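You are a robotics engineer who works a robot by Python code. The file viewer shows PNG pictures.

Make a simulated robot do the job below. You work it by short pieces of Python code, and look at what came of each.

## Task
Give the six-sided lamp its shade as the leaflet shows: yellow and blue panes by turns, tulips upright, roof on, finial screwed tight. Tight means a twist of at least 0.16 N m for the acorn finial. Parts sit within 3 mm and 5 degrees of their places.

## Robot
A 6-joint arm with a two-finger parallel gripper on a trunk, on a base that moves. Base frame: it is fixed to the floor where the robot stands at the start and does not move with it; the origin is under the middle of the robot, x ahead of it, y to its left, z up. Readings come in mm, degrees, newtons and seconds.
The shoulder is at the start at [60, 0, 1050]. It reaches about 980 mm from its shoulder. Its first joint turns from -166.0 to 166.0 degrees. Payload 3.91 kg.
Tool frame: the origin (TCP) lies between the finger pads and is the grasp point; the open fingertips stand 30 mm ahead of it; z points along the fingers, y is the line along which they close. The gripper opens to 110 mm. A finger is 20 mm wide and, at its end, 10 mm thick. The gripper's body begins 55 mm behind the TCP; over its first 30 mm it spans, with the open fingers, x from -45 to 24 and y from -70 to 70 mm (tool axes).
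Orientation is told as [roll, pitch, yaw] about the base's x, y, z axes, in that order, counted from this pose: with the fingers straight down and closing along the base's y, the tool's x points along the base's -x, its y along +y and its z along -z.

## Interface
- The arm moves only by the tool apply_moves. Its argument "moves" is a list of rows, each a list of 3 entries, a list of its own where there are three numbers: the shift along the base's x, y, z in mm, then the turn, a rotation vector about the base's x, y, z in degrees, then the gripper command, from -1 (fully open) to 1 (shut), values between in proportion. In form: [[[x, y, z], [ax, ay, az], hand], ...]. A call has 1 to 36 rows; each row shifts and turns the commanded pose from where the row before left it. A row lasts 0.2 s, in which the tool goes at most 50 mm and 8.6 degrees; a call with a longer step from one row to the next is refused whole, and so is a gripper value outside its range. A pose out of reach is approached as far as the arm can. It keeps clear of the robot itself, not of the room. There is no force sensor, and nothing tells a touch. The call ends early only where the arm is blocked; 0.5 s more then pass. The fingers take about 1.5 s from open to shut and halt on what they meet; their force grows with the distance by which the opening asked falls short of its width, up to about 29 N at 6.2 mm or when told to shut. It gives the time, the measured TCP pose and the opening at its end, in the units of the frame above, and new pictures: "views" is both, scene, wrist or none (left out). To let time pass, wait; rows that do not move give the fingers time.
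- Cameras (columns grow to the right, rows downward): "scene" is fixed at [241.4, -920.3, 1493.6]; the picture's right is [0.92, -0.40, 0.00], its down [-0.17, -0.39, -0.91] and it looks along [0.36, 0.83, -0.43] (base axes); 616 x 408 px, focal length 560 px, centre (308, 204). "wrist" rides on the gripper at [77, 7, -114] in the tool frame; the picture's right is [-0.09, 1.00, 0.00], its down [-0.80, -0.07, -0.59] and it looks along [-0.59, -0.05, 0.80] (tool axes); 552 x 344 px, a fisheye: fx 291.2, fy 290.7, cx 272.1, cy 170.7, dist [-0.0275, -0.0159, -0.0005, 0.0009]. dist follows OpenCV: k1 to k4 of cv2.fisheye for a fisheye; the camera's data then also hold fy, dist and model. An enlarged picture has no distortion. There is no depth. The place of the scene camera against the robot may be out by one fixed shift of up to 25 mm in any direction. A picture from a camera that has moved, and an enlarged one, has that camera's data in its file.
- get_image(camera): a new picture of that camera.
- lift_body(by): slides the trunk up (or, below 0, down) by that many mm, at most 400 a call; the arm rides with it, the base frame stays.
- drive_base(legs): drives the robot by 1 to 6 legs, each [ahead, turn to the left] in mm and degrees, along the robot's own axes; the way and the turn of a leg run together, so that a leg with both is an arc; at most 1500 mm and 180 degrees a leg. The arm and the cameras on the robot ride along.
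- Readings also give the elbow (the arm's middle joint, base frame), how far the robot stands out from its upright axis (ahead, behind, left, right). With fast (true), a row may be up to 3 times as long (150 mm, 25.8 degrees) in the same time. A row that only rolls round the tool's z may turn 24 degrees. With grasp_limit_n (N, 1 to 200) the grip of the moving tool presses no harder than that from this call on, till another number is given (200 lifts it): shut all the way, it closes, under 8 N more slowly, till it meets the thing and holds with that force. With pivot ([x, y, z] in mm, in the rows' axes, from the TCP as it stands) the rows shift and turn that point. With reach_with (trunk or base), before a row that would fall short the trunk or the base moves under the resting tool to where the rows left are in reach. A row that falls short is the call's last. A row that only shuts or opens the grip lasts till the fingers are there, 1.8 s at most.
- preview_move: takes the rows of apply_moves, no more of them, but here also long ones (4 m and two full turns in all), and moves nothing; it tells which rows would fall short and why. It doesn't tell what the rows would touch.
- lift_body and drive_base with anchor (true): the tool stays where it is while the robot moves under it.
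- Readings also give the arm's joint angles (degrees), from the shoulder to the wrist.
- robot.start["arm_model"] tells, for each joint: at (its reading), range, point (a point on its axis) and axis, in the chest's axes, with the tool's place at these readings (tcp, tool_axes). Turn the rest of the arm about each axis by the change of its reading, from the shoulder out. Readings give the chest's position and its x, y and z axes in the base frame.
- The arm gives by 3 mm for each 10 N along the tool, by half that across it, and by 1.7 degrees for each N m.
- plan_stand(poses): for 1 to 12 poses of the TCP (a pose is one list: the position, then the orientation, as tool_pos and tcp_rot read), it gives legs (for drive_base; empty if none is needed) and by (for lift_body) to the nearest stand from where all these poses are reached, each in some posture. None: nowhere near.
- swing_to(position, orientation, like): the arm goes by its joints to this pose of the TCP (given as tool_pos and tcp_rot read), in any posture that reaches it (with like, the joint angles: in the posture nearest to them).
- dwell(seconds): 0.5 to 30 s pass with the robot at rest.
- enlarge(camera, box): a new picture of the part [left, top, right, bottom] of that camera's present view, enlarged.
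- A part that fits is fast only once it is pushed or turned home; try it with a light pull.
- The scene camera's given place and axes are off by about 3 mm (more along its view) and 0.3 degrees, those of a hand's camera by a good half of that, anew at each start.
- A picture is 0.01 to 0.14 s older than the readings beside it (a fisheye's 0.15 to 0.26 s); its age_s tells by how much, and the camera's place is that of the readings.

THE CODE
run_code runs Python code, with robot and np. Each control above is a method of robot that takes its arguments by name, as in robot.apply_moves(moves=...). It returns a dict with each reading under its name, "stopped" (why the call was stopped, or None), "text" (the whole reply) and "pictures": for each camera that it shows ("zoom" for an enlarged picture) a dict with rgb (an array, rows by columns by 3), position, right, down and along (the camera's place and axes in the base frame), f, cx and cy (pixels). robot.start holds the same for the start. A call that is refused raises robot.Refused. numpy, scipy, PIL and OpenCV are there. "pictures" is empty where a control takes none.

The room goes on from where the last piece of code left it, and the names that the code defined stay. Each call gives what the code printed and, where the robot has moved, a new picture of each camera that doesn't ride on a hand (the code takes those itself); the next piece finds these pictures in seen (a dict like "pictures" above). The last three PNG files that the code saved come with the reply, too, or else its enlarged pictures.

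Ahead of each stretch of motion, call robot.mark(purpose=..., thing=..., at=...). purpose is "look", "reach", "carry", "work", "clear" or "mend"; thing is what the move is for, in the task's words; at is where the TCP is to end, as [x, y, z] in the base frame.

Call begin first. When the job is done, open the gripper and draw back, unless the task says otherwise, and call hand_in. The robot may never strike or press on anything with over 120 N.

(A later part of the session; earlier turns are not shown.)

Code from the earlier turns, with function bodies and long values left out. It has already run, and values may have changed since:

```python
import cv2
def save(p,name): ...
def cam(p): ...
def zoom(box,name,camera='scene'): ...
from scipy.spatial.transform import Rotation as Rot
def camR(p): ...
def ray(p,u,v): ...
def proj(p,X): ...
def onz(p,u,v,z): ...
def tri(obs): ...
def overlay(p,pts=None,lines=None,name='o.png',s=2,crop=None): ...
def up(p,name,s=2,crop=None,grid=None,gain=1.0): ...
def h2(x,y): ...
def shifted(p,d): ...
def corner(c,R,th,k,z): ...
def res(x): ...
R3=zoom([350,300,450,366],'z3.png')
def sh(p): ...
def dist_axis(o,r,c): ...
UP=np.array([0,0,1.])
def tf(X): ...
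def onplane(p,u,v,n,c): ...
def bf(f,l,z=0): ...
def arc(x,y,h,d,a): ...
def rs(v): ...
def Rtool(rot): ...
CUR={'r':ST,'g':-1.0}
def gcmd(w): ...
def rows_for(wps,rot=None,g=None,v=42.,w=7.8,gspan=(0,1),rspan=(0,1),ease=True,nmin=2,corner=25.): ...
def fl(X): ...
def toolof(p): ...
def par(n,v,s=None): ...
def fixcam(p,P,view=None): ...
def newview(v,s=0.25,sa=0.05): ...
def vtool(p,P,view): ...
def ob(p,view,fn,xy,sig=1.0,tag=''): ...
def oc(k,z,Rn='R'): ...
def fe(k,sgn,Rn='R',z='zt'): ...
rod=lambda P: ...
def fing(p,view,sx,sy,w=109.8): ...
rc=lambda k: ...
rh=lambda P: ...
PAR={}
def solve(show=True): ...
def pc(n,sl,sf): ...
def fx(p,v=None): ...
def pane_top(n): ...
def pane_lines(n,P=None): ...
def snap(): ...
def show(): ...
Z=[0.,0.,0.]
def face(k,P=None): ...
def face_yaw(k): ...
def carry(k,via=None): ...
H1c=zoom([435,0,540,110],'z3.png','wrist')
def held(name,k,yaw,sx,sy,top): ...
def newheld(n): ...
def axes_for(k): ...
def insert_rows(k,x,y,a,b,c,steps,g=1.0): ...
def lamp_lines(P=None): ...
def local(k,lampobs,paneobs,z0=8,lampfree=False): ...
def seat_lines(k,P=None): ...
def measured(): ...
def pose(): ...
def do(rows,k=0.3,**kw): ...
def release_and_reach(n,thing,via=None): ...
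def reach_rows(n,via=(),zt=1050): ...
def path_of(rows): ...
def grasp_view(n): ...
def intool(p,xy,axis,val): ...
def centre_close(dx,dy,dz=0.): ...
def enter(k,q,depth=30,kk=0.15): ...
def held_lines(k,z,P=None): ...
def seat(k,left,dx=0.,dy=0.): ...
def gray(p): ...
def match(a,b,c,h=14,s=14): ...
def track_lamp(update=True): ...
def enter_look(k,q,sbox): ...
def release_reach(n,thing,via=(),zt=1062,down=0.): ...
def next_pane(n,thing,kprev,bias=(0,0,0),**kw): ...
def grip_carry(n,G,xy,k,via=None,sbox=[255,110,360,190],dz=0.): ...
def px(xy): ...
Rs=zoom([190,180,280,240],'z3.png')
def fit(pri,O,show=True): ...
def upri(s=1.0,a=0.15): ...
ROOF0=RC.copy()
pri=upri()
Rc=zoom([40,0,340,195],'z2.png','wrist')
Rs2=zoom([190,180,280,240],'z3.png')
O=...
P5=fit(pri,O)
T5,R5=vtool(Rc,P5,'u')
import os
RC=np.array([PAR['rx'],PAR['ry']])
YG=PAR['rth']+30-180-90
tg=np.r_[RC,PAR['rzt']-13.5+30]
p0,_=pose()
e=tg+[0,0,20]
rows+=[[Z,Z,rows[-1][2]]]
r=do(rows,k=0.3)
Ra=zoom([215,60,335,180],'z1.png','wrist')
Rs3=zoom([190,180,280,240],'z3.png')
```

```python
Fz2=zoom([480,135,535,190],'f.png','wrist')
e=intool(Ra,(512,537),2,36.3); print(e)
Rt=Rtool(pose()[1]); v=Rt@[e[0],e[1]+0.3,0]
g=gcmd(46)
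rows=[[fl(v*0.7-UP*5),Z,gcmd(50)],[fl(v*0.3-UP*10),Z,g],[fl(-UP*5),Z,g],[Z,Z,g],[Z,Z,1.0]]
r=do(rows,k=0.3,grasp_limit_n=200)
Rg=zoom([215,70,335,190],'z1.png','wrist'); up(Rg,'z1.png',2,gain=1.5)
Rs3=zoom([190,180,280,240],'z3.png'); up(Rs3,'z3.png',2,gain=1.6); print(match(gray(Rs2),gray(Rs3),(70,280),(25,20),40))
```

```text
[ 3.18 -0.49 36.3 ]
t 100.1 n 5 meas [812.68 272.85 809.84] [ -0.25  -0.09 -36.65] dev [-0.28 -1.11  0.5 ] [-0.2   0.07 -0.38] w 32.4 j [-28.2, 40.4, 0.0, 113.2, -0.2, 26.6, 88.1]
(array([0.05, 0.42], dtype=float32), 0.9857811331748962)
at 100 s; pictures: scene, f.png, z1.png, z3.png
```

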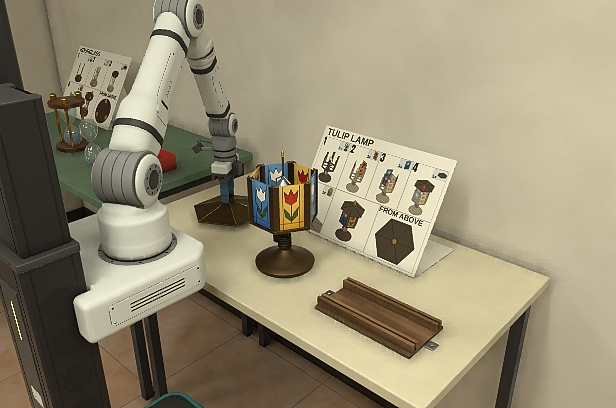

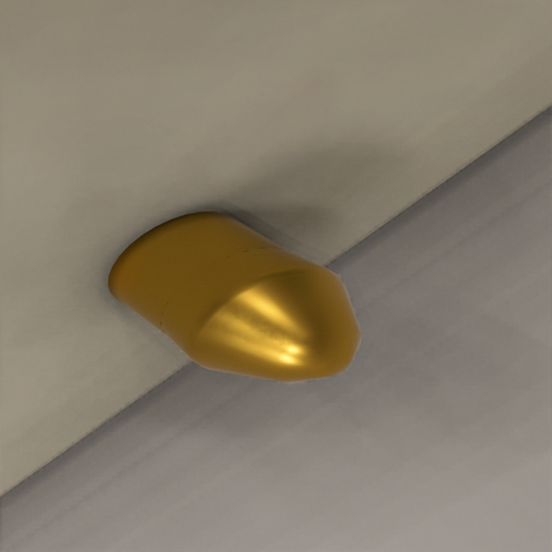

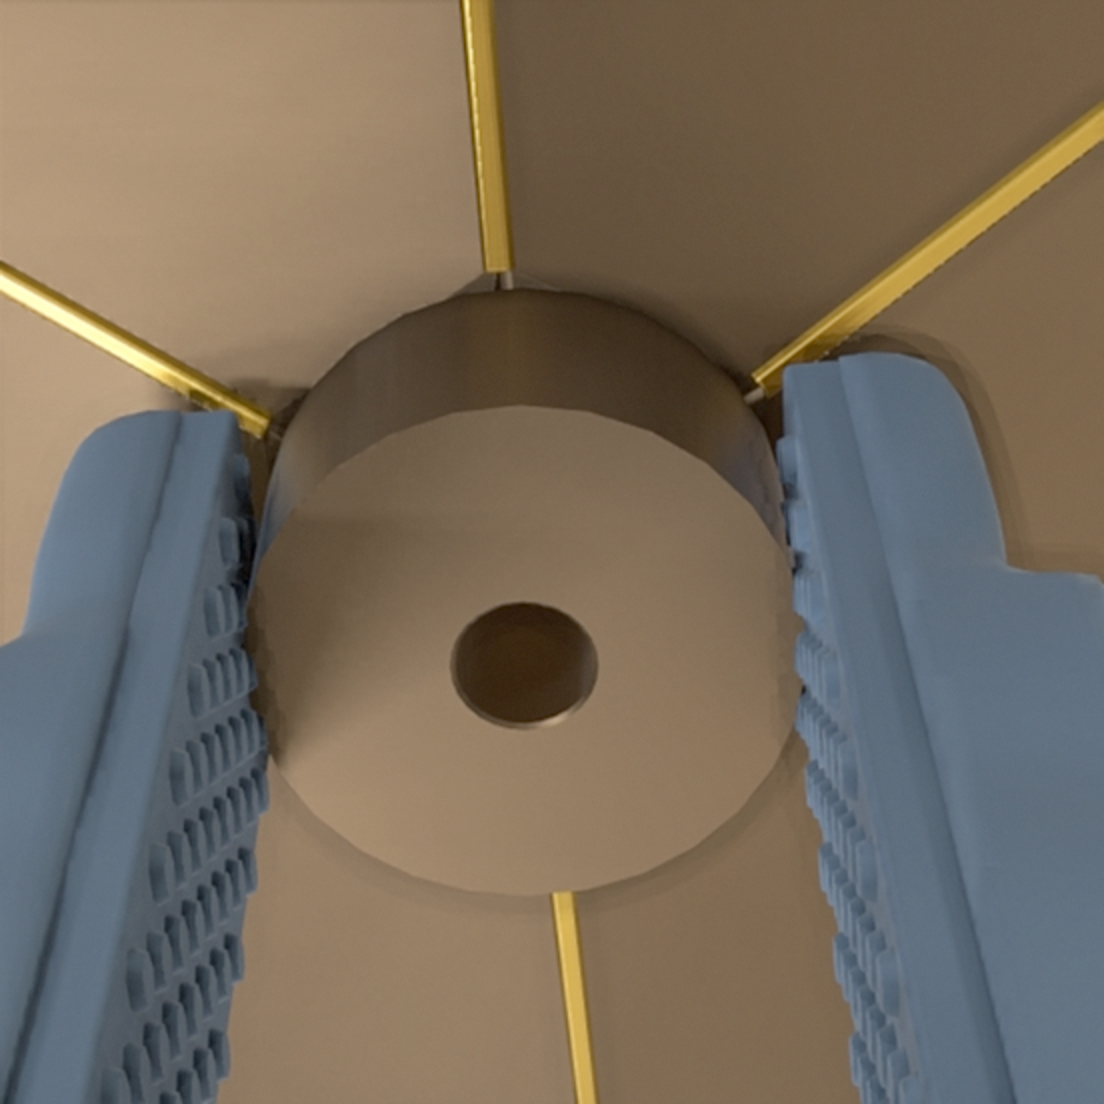

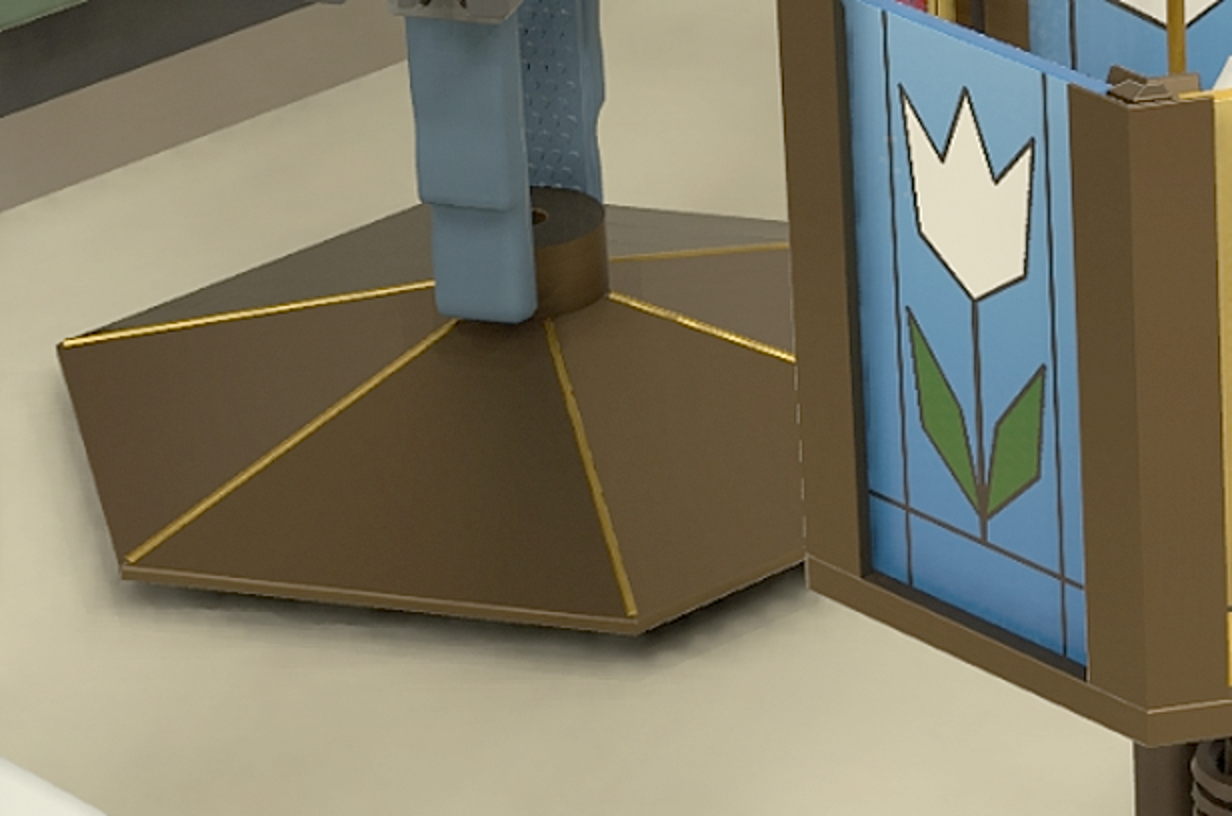

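```python
hole_t=intool(Rg,(524,665),2,16.7); print(hole_t)
C=np.array([PAR['cx'],PAR['cy']]); YL=YG+(PAR['th']+60-PAR['rth']); print(YL)
p0,_=pose(); zh=PAR['zrod']+10+53+16.7
off=Rtool([0,0,YL])@[hole_t[0],hole_t[1],0]
e=np.r_[C,zh]-off
robot.mark(purpose='carry',thing='roof',at=fl(np.r_[C,1049]))
rows=rows_for([np.r_[p0[:2],zh+10],e+[0,0,10],e],rot=[0,0,YL],corner=[130,10],v=34,rspan=(0.2,0.9)); rows+=[[Z,Z,1.0]]
print(path_of(rows))
r=do(rows,k=0.3)
Rh=zoom([215,70,335,190],'z1.png','wrist'); up(Rh,'z1.png',2,gain=1.5); W6=CUR['p']; up(W6,'w.png',2,gain=1.2)
Sr=zoom([220,110,345,195],'z3.png'); up(Sr,'z3.png',2,gain=1.5)
```

```text
[-2.15 -0.15 16.7 ]
-6.360248133397704
[[ 812.88  273.62  818.53]
 [ 812.88  273.62  838.85]
 [ 812.88  273.62  870.46]
 [ 812.88  273.62  904.33]
 [ 812.88  273.62  938.2 ]
 [ 812.88  273.62  972.07]
 [ 812.82  273.44 1005.94]
 [ 811.88  270.32 1039.6 ]
 [ 808.94  260.56 1071.75]
 [ 803.39  242.15 1099.33]
 [ 795.42  215.7  1118.47]
 [ 786.13  184.9  1128.59]
 [ 776.42  152.66 1131.82]
 [ 766.64  120.24 1131.99]
 [ 756.87   87.81 1131.99]
 [ 747.09   55.38 1131.99]
 [ 737.32   22.95 1131.99]
 [ 727.54   -9.48 1131.99]
 [ 718.42  -39.75 1131.99]
 [ 712.63  -58.95 1130.36]
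 [ 712.09  -60.74 1121.99]
 [ 712.09  -60.74 1121.99]]
t 104.9 n 22 meas [ 710.73  -62.16 1121.65] [ 0.02 -0.04 -6.4 ] dev [-1.36 -1.42 -0.34] [ 0.01 -0.04 -0.04] w 32.4 j [18.0, -5.5, 0.0, 120.6, 0.1, 64.9, 11.6]
at 105 s; pictures: scene, z1.png, w.png, z3.png
```

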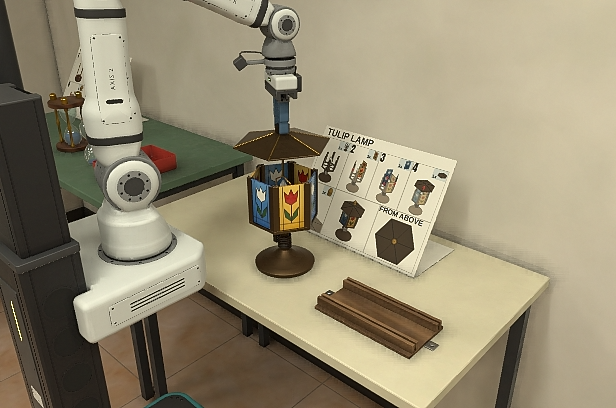

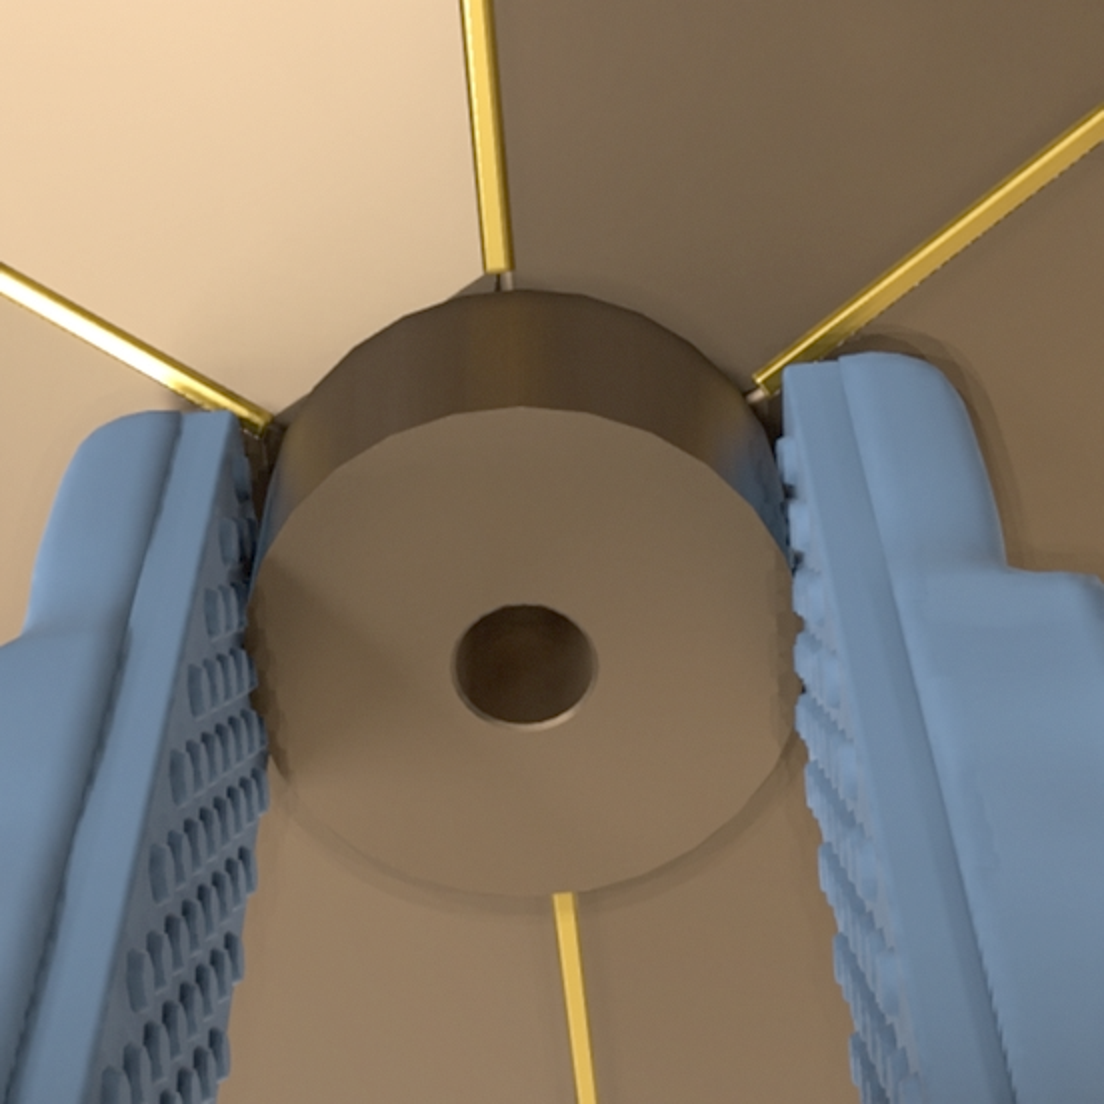

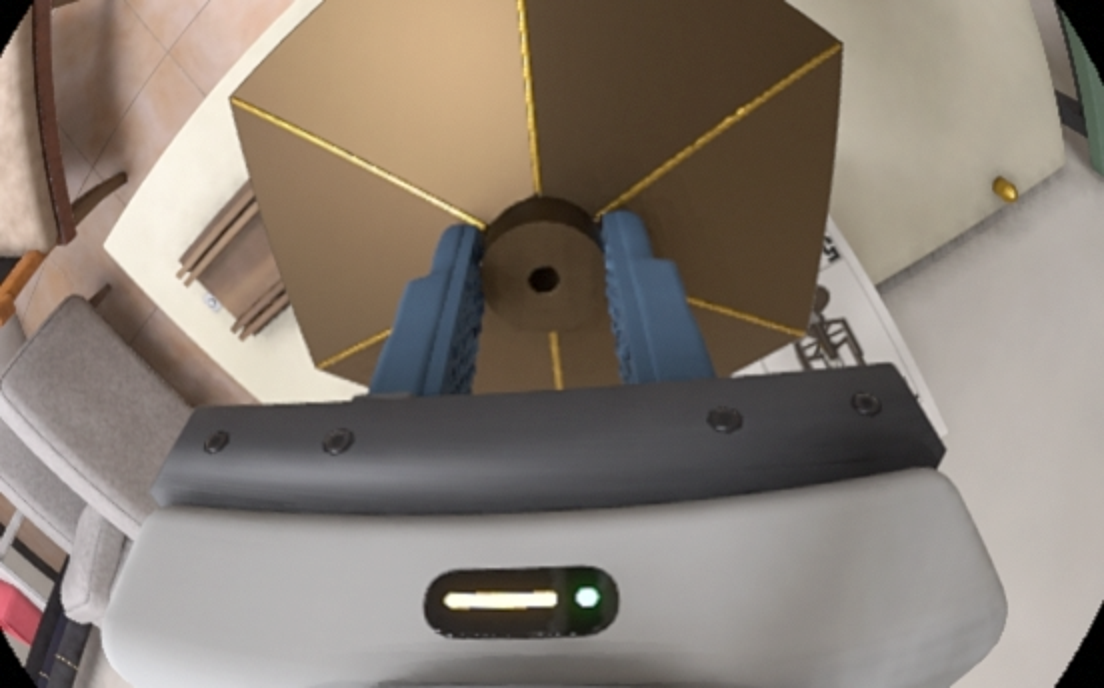

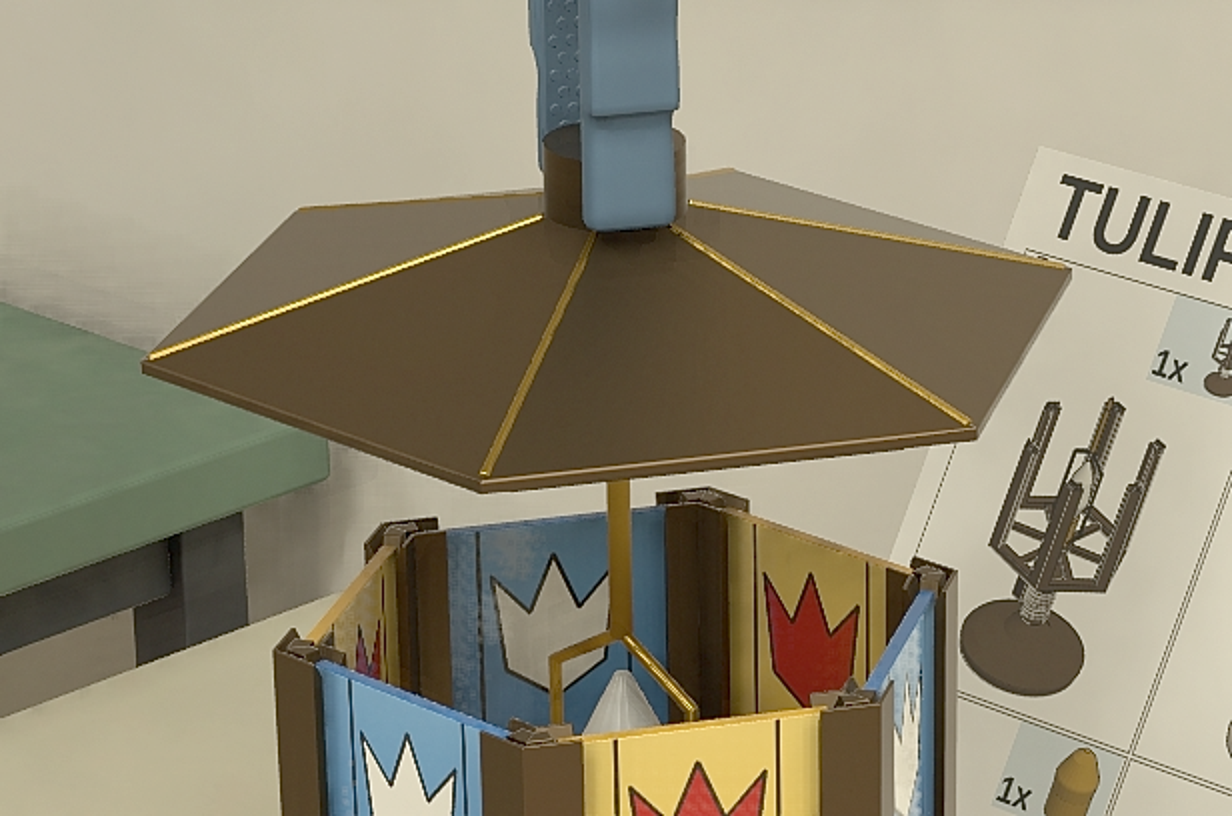

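```python
La=zoom([80,85,150,180],'z1.png','wrist'); up(La,'z1.png',2,gain=1.0)
Lb=zoom([400,10,545,150],'z2.png','wrist'); up(Lb,'z2.png',2,gain=1.2)
Lc=zoom([100,30,420,195],'z3.png','wrist'); up(Lc,'z3.png',2,gain=1.0)
```

```text
at 105 s; pictures: z1.png, z2.png, z3.png
```

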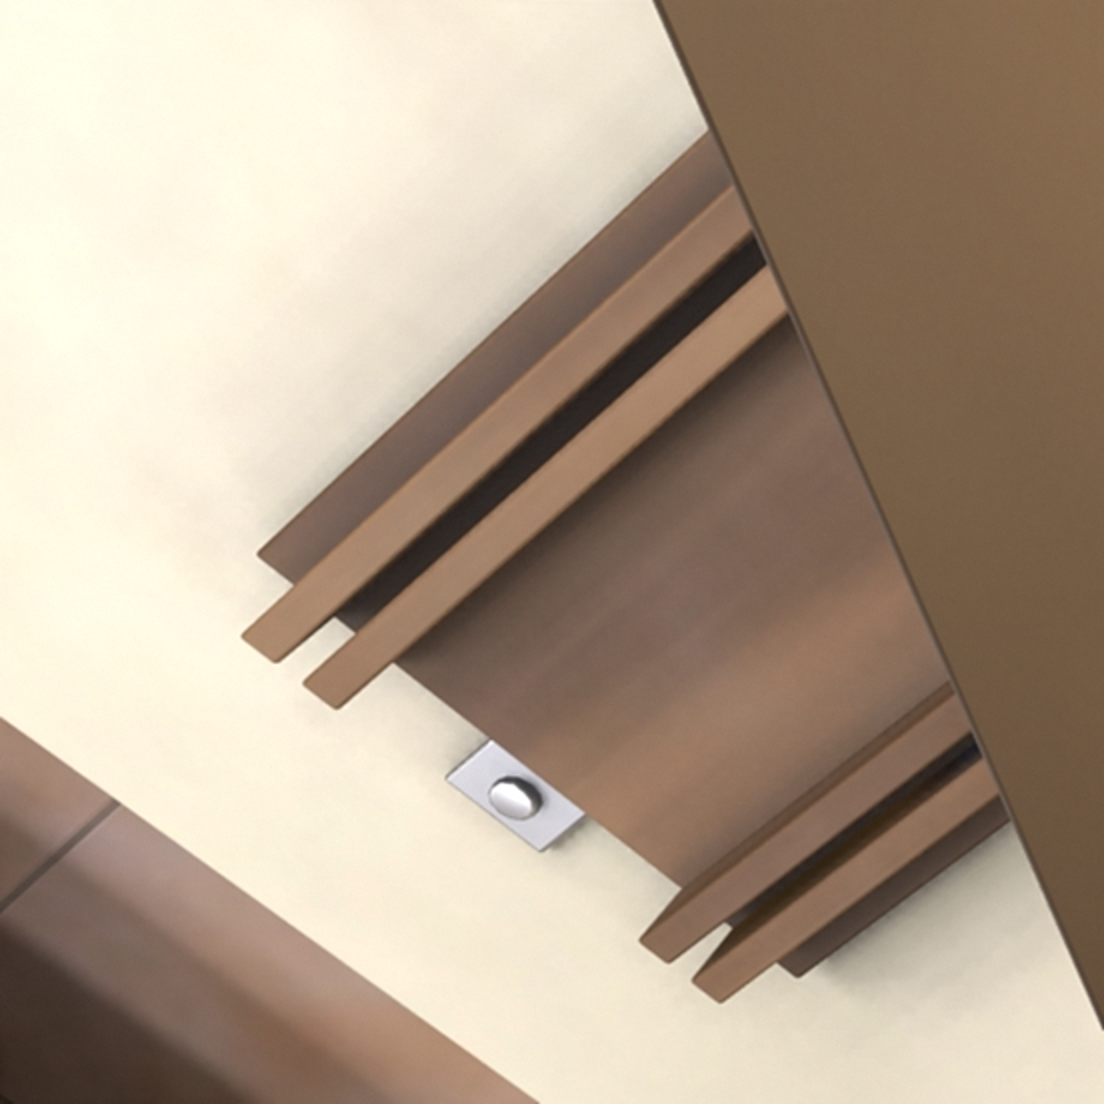

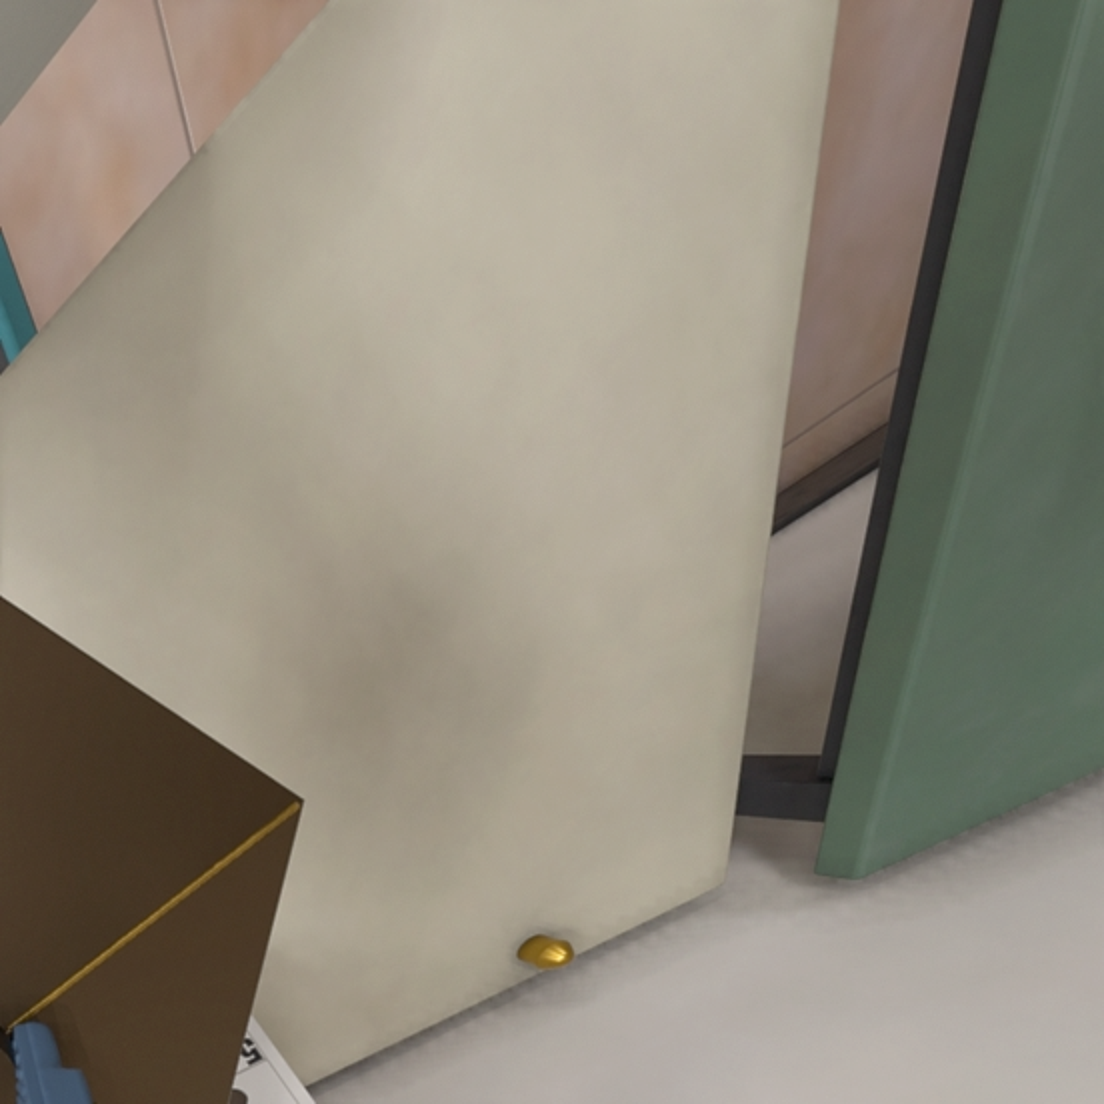

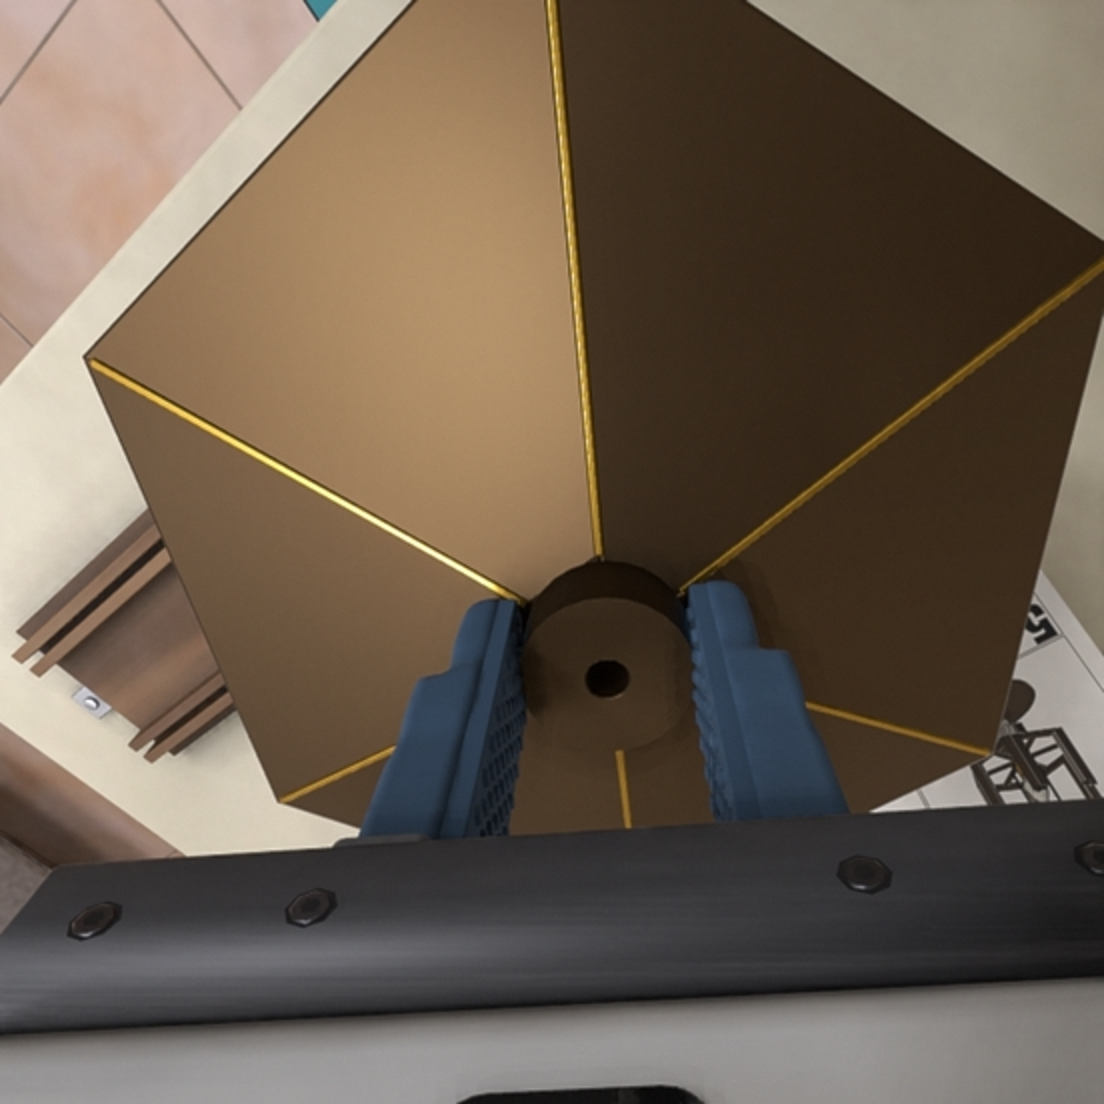

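```python
def roofpt(k):
    def f(P):
        Rl=Rot.from_rotvec([P['qa'],P['qb'],0],degrees=True).as_matrix()
        o=np.array([P['cx']+P['qx'],P['cy']+P['qy'],P['qz']])
        if k is None: return o
        if k=='under': return o+Rl@[0,0,-25]
        return o+Rl@corner((0,0),P['rR'],P['th']+P['qt'],k,-P['qh'])
    return f
def mk(p,v,xy,zn):
    q=fx(p,v); return lambda P: onz(q,*px(xy),P[zn])
pri=upri(); pri.update(qx=(0,5),qy=(0,5),qz=(1105,3),qa=(0,1),qb=(0,1),qt=(0,3),qh=(43.3,0.4),rR=(115.1,0.25),z1=(746.1,0.6),z2=(746.1,0.6),z3=(740,1),z4=(757,2))
Oroof=[(Lc,roofpt(1),(84,356)),(Lc,roofpt(2),(279,803)),(Lc,roofpt(4),(992,755)),(Lb,roofpt(5),(303,800)),(Rh,roofpt(None),(525,666))]+[(Sr,roofpt(k),xy) for k,xy in enumerate([(142,361),(481,481),(975,429),(1072,268),(734,168),(298,208)])]
Oland=[(La,mk(R3,None,(729,707),'z1'),(256,553)),(La,mk(R3,None,(1148,324),'z2'),(799,978)),(Lb,mk(H1c,'v4',(804,957),'z3'),(724,886)),(Lb,mk(H1c,'v4',(601,1032),'z4'),(546,952))]
P6=fit(pri,Oroof); print(roofpt('under')(P6)-[*C,0])
P6=fit(pri,Oroof+Oland); print(roofpt('under')(P6)-[*C,0])
T6,R6=vtool(Rh,P6,'u'); print(tf(T6),tf(pose()[0]),R6.T@(roofpt(None)(P6)-T6))
```

```text
ux=0.93(0.44) uy=0.11(0.90) uz=1.27(0.53) ua=0.05(0.13) ub=0.04(0.14) uc=-0.14(0.13) qx=0.33(0.40) qy=-1.68(0.89) qz=1106.38(0.52) qa=0.41(0.13) qb=0.03(0.14) qt=0.03(0.12) qh=42.95(0.37) rR=115.12(0.19) z1=746.10(0.60) z2=746.10(0.60) z3=740.00(1.00) z4=757.00(2.00)
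res [ 0.2 -0.3 -0.9 -1.   0.2 -0.3  0.3  0.2  0.   0.5  0.2 -0.1  0.2  0.5  0.3 -0.3 -0.6 -0.3  0.   0.3 -0.6  0.7]
[   0.32   -1.5  1081.38]
ux=0.73(0.37) uy=-0.34(0.75) uz=1.47(0.42) ua=-0.05(0.06) ub=0.16(0.08) uc=-0.09(0.06) qx=0.10(0.34) qy=-2.18(0.73) qz=1106.56(0.47) qa=0.35(0.12) qb=0.07(0.14) qt=0.06(0.10) qh=42.94(0.37) rR=115.14(0.18) z1=745.61(0.42) z2=746.37(0.40) z3=740.00(1.00) z4=756.92(1.97)
res [ 0.6 -0.3 -0.9 -0.9  0.3  0.   0.4  0.4 -0.1  0.5  0.  -0.2  0.2  0.3  0.4 -0.4 -0.6 -0.2 -0.2  0.5 -0.9  0.9 -0.3 -0.8  0.2  0.9 -0.1 -1.3 -0.2
 -0.3]
[   0.07   -2.03 1081.56]
[ 711.26  -62.77 1123.12] [ 711.69  -61.16 1121.89] [-2.2  -0.11 16.55]
at 105 s; pictures: none, as the robot has not moved
```

```python
CUR['T']=0.5*(CUR['T']+T6)
SB=[220,110,345,195]
def roof_scene(ref,Pref,dz):
    """match the roof's four near corners against the reference picture; gives shift right and sink in mm"""
    N=robot.enlarge(camera='scene',box=SB)['pictures']['zoom']; a=gray(ref); b=gray(N); q=fx(ref); out=[]
    for k in (0,1,2,3):
        X=roofpt(k)(Pref); c=proj(q,X)[0]; c2=proj(q,X-[0,0,dz])[0]
        M=np.float32([[1,0,-(c2-c)[0]],[0,1,-(c2-c)[1]]]); bs=cv2.warpAffine(b,M,b.shape[::-1])
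        inn=(proj(q,roofpt(None)(Pref))[0]-c); inn=inn/np.linalg.norm(inn)*9
        dd,mx=match(a,bs,c+inn,(12,7),14); sc=np.linalg.norm(X-q['position'])/q['f']
        out.append((round(float(dd[0]*sc),1),round(float(dz+dd[1]*sc/0.94),1),round(mx,2)))
    print('right, sunk, score',out); return N
rows=[[[-0.1,1.7,-2],[-0.2,0,0],1.0],[[0,0,-6],Z,1.0],[[0,0,-8],Z,1.0],[[0,0,-6],Z,1.0],[[0,0,-3],Z,1.0],[Z,Z,1.0]]
r=do(rows,k=0.3); N=roof_scene(Sr,P6,25)
def roof_lines(dz,P):
    P=dict(P); P.update(qx=0,qy=0,qa=0,qb=0,qt=0); P['qz']-=dz
    return [[roofpt(k)(P) for k in range(7)]]
overlay(fx(N),lines=roof_lines(25,P6)+lamp_lines()[1:-1],name='z1.png')
Rh=zoom([215,70,335,190],'z2.png','wrist')
```

```text
t 106.2 n 6 meas [ 712.42  -59.01 1099.07] [ 0.06  0.09 -6.44] dev [0.33 1.36 1.57] [ 0.26  0.1  -0.07] w 32.4 j [17.6, -4.1, 0.0, 123.3, 0.1, 60.9, 12.1]
right, sunk, score [(-1.1, 23.4, 0.96), (-0.8, 23.2, 0.87), (-1.0, 23.4, 0.84), (-1.1, 23.5, 0.79)]
at 106 s; pictures: scene, z1.png, z2.png
```

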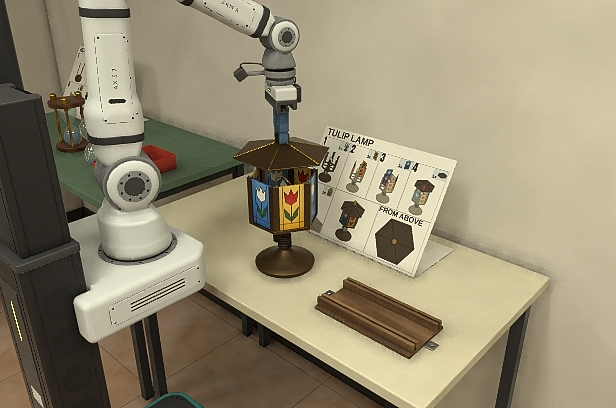

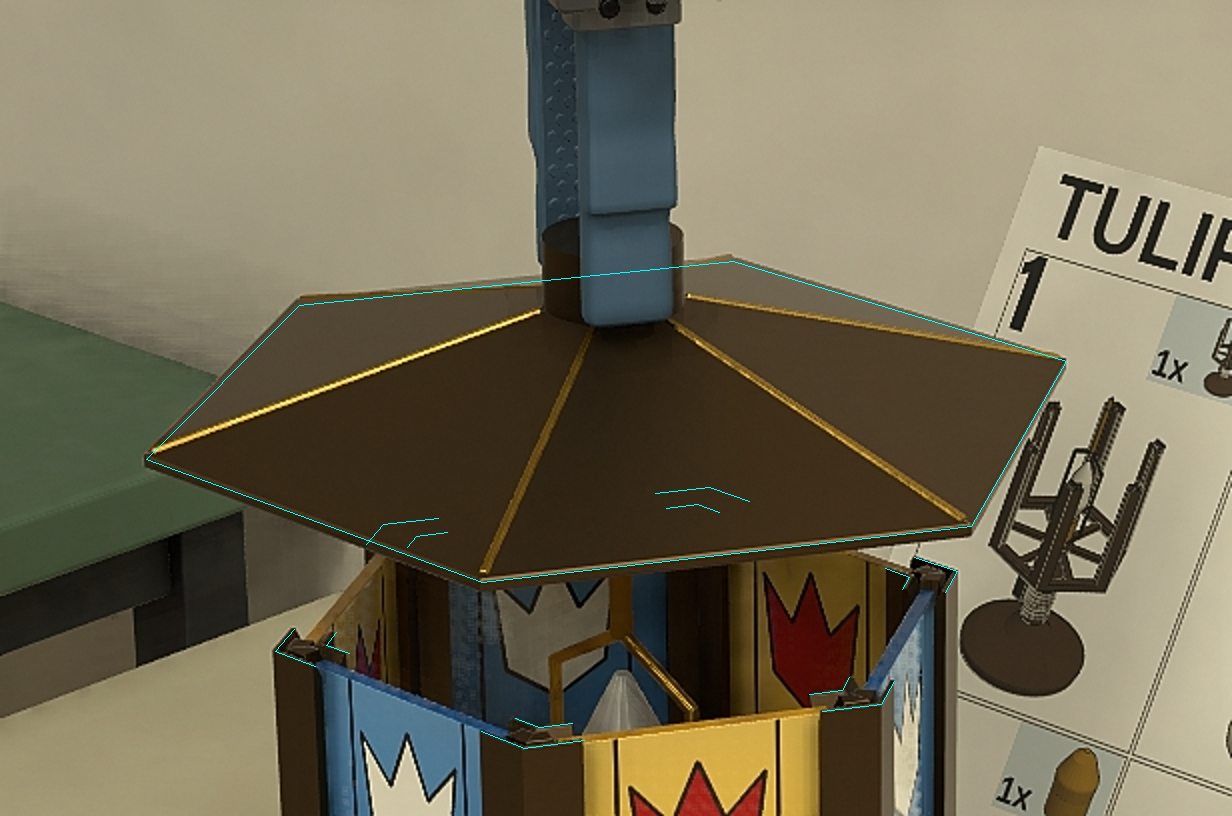

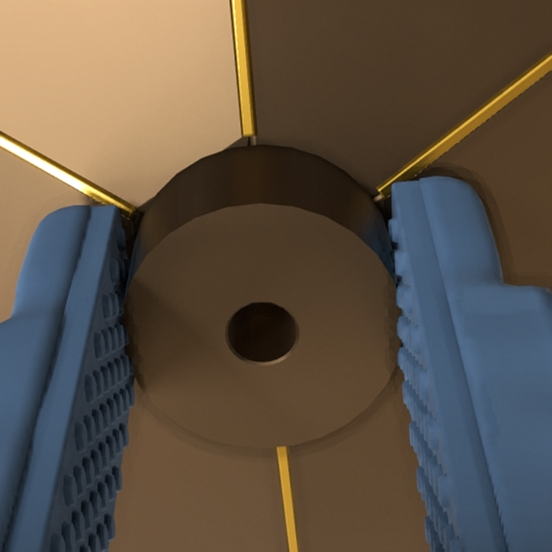

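```python
rows=[[[0.1,-0.2,-4],Z,1.0],[[0,0,-8],Z,1.0],[[0,0,-7],Z,1.0],[[0,0,-5],Z,1.0],[[0,0,-2],Z,1.0],[Z,Z,1.0]]
r=do(rows,k=0.3); N=roof_scene(Sr,P6,50)
overlay(fx(N),lines=roof_lines(50,P6)+lamp_lines()[:7],name='z1.png')
Rh=zoom([215,70,335,190],'z2.png','wrist')
```

```text
t 107.5 n 6 meas [ 712.21  -60.98 1071.68] [ 0.03  0.02 -6.51] dev [ 0.02 -0.78 -0.3 ] [ 0.14 -0.   -0.12] w 32.4 j [17.7, -2.3, 0.0, 125.8, 0.1, 56.6, 11.9]
right, sunk, score [(-0.4, 49.0, 0.83), (-0.8, 49.0, 0.96), (-0.9, 49.0, 0.75), (-2.3, 50.8, 0.56)]
at 108 s; pictures: scene, z1.png, z2.png
```

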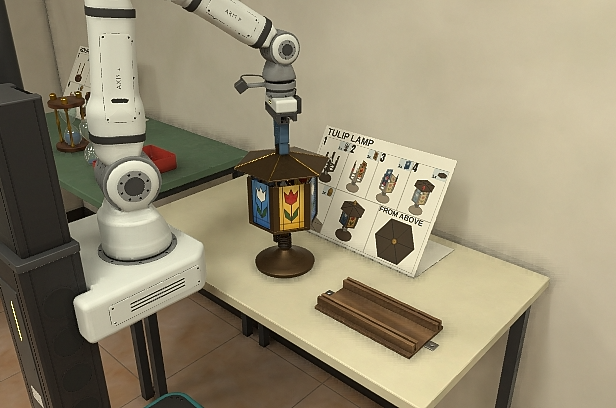

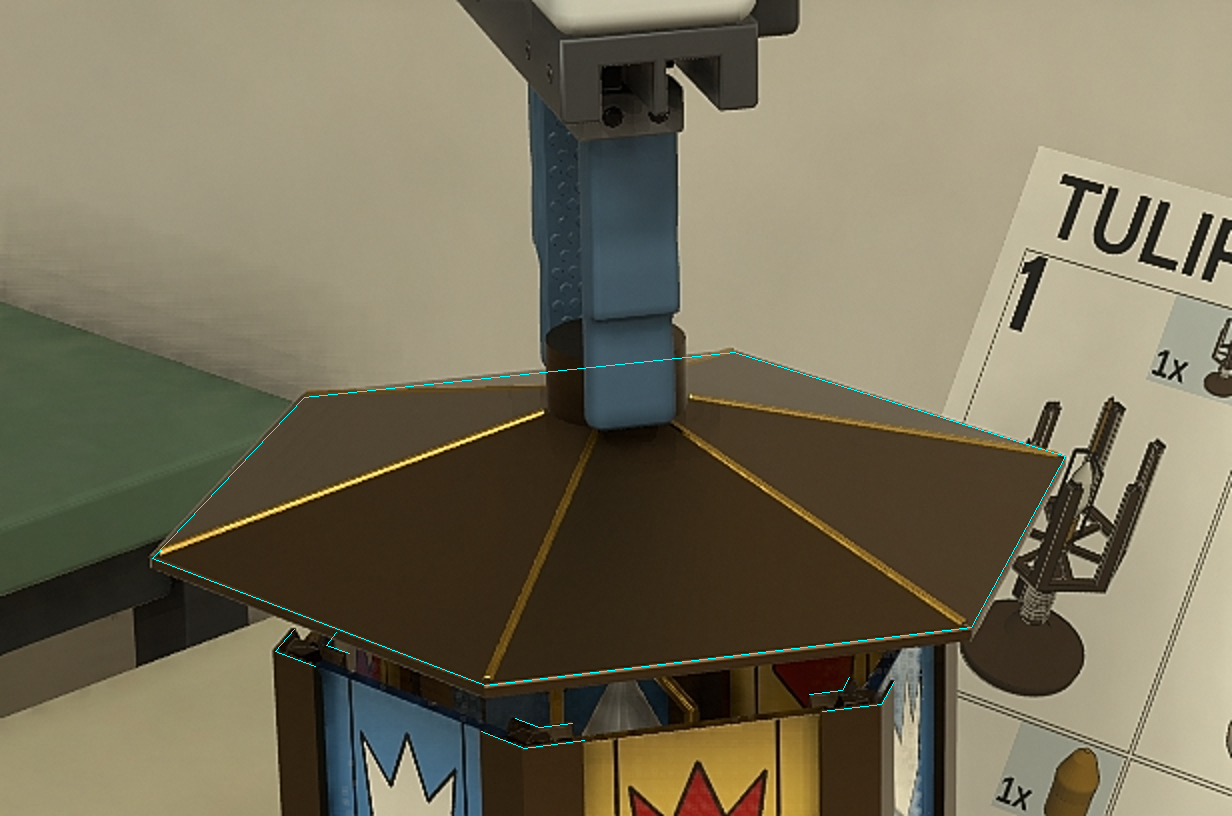

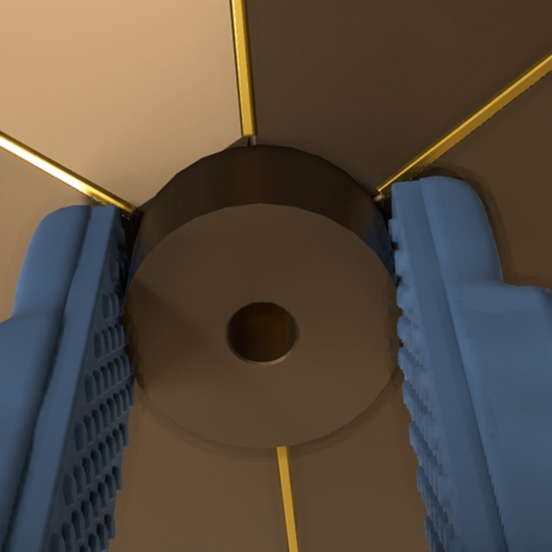

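```python
rows=[[[0,0,-3],Z,1.0],[[0,0,-6],Z,1.0],[[0,0,-5],Z,1.0],[[0,0,-2],Z,1.0],[Z,Z,1.0]]
r=do(rows,k=0.3); N=roof_scene(Sr,P6,66)
overlay(fx(N),lines=roof_lines(66,P6)+lamp_lines()[:1],name='z1.png')
Rh=zoom([215,70,335,190],'z2.png','wrist'); up(Rh,'z2.png',2,gain=1.4)
```

```text
t 108.6 n 5 meas [ 712.28  -59.07 1056.43] [ 0.08 -0.03 -6.61] dev [0.08 1.36 0.54] [ 0.15 -0.05 -0.18] w 32.4 j [17.6, -1.1, 0.0, 127.5, 0.1, 53.6, 12.0]
right, sunk, score [(6.7, 63.4, 0.77), (-0.8, 66.0, 0.95), (-1.0, 66.1, 0.8), (-6.9, 68.1, 0.46)]
at 109 s; pictures: scene, z1.png, z2.png
```

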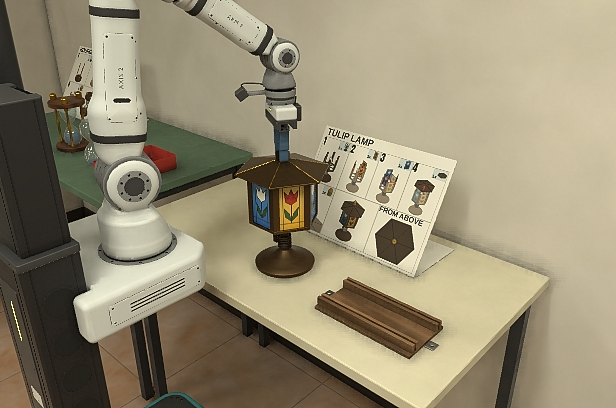

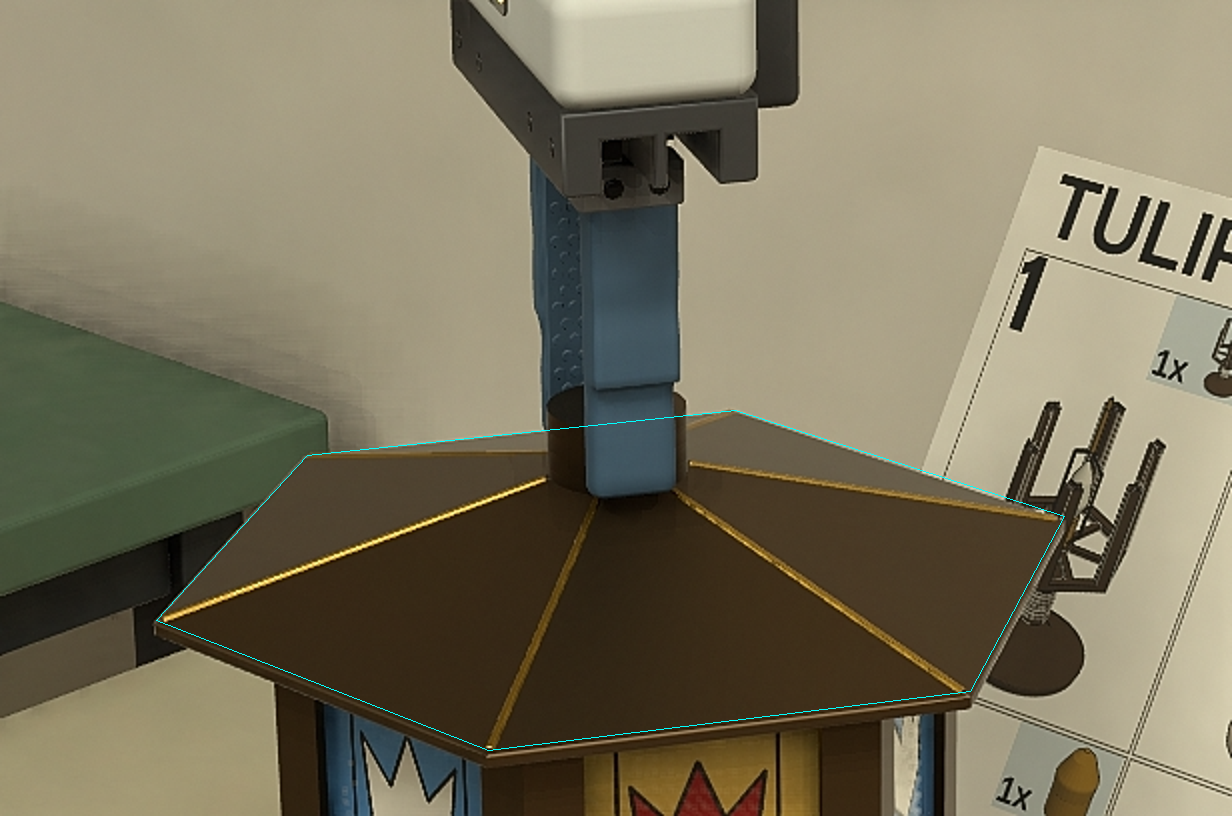

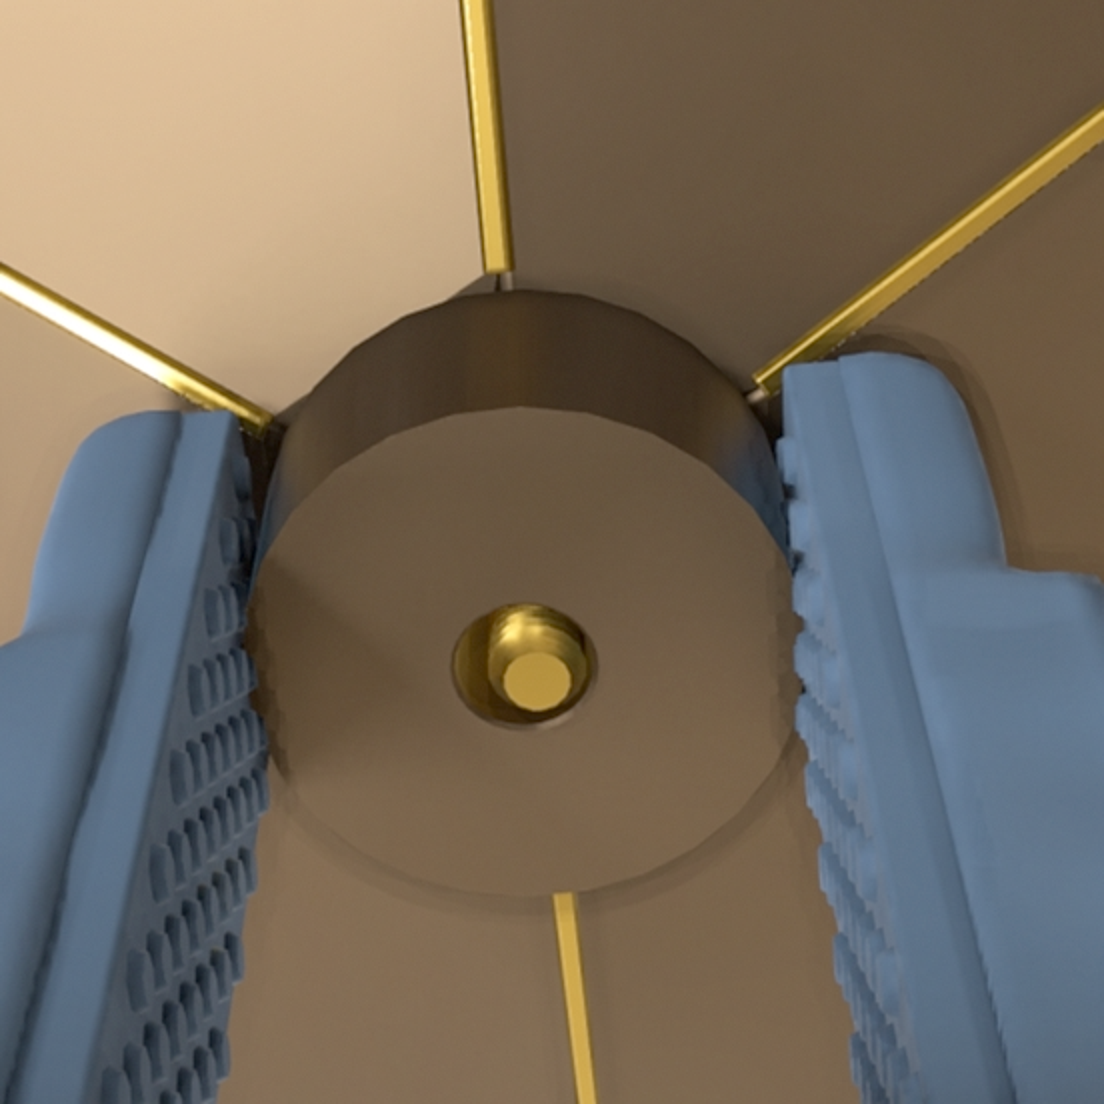

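```python
Rt=Rtool(pose()[1]); v=Rt@[0,0.6,0]
rows=[[fl(v-UP*2),Z,1.0],[[0,0,-4],Z,1.0],[[0,0,-3.5],Z,1.0],[Z,Z,1.0]]
r=do(rows,k=0.2); N1=roof_scene(Sr,P6,74)
overlay(fx(N1),lines=roof_lines(74.5,P6)+lamp_lines()[:1],name='z1.png')
Rh=zoom([215,70,335,190],'z2.png','wrist'); up(Rh,'z2.png',2,gain=1.4)
```

```text
t 109.5 n 4 meas [ 711.91  -59.89 1047.93] [-0.06 -0.09 -6.61] dev [-0.62 -0.39  1.39] [-0.04 -0.09 -0.13] w 32.4 j [17.4, -0.5, 0.0, 128.2, -0.1, 52.3, 12.4]
right, sunk, score [(-0.6, 73.5, 0.79), (-1.3, 73.1, 0.97), (-1.4, 72.9, 0.83), (-4.4, 76.1, 0.44)]
at 110 s; pictures: scene, z1.png, z2.png
```

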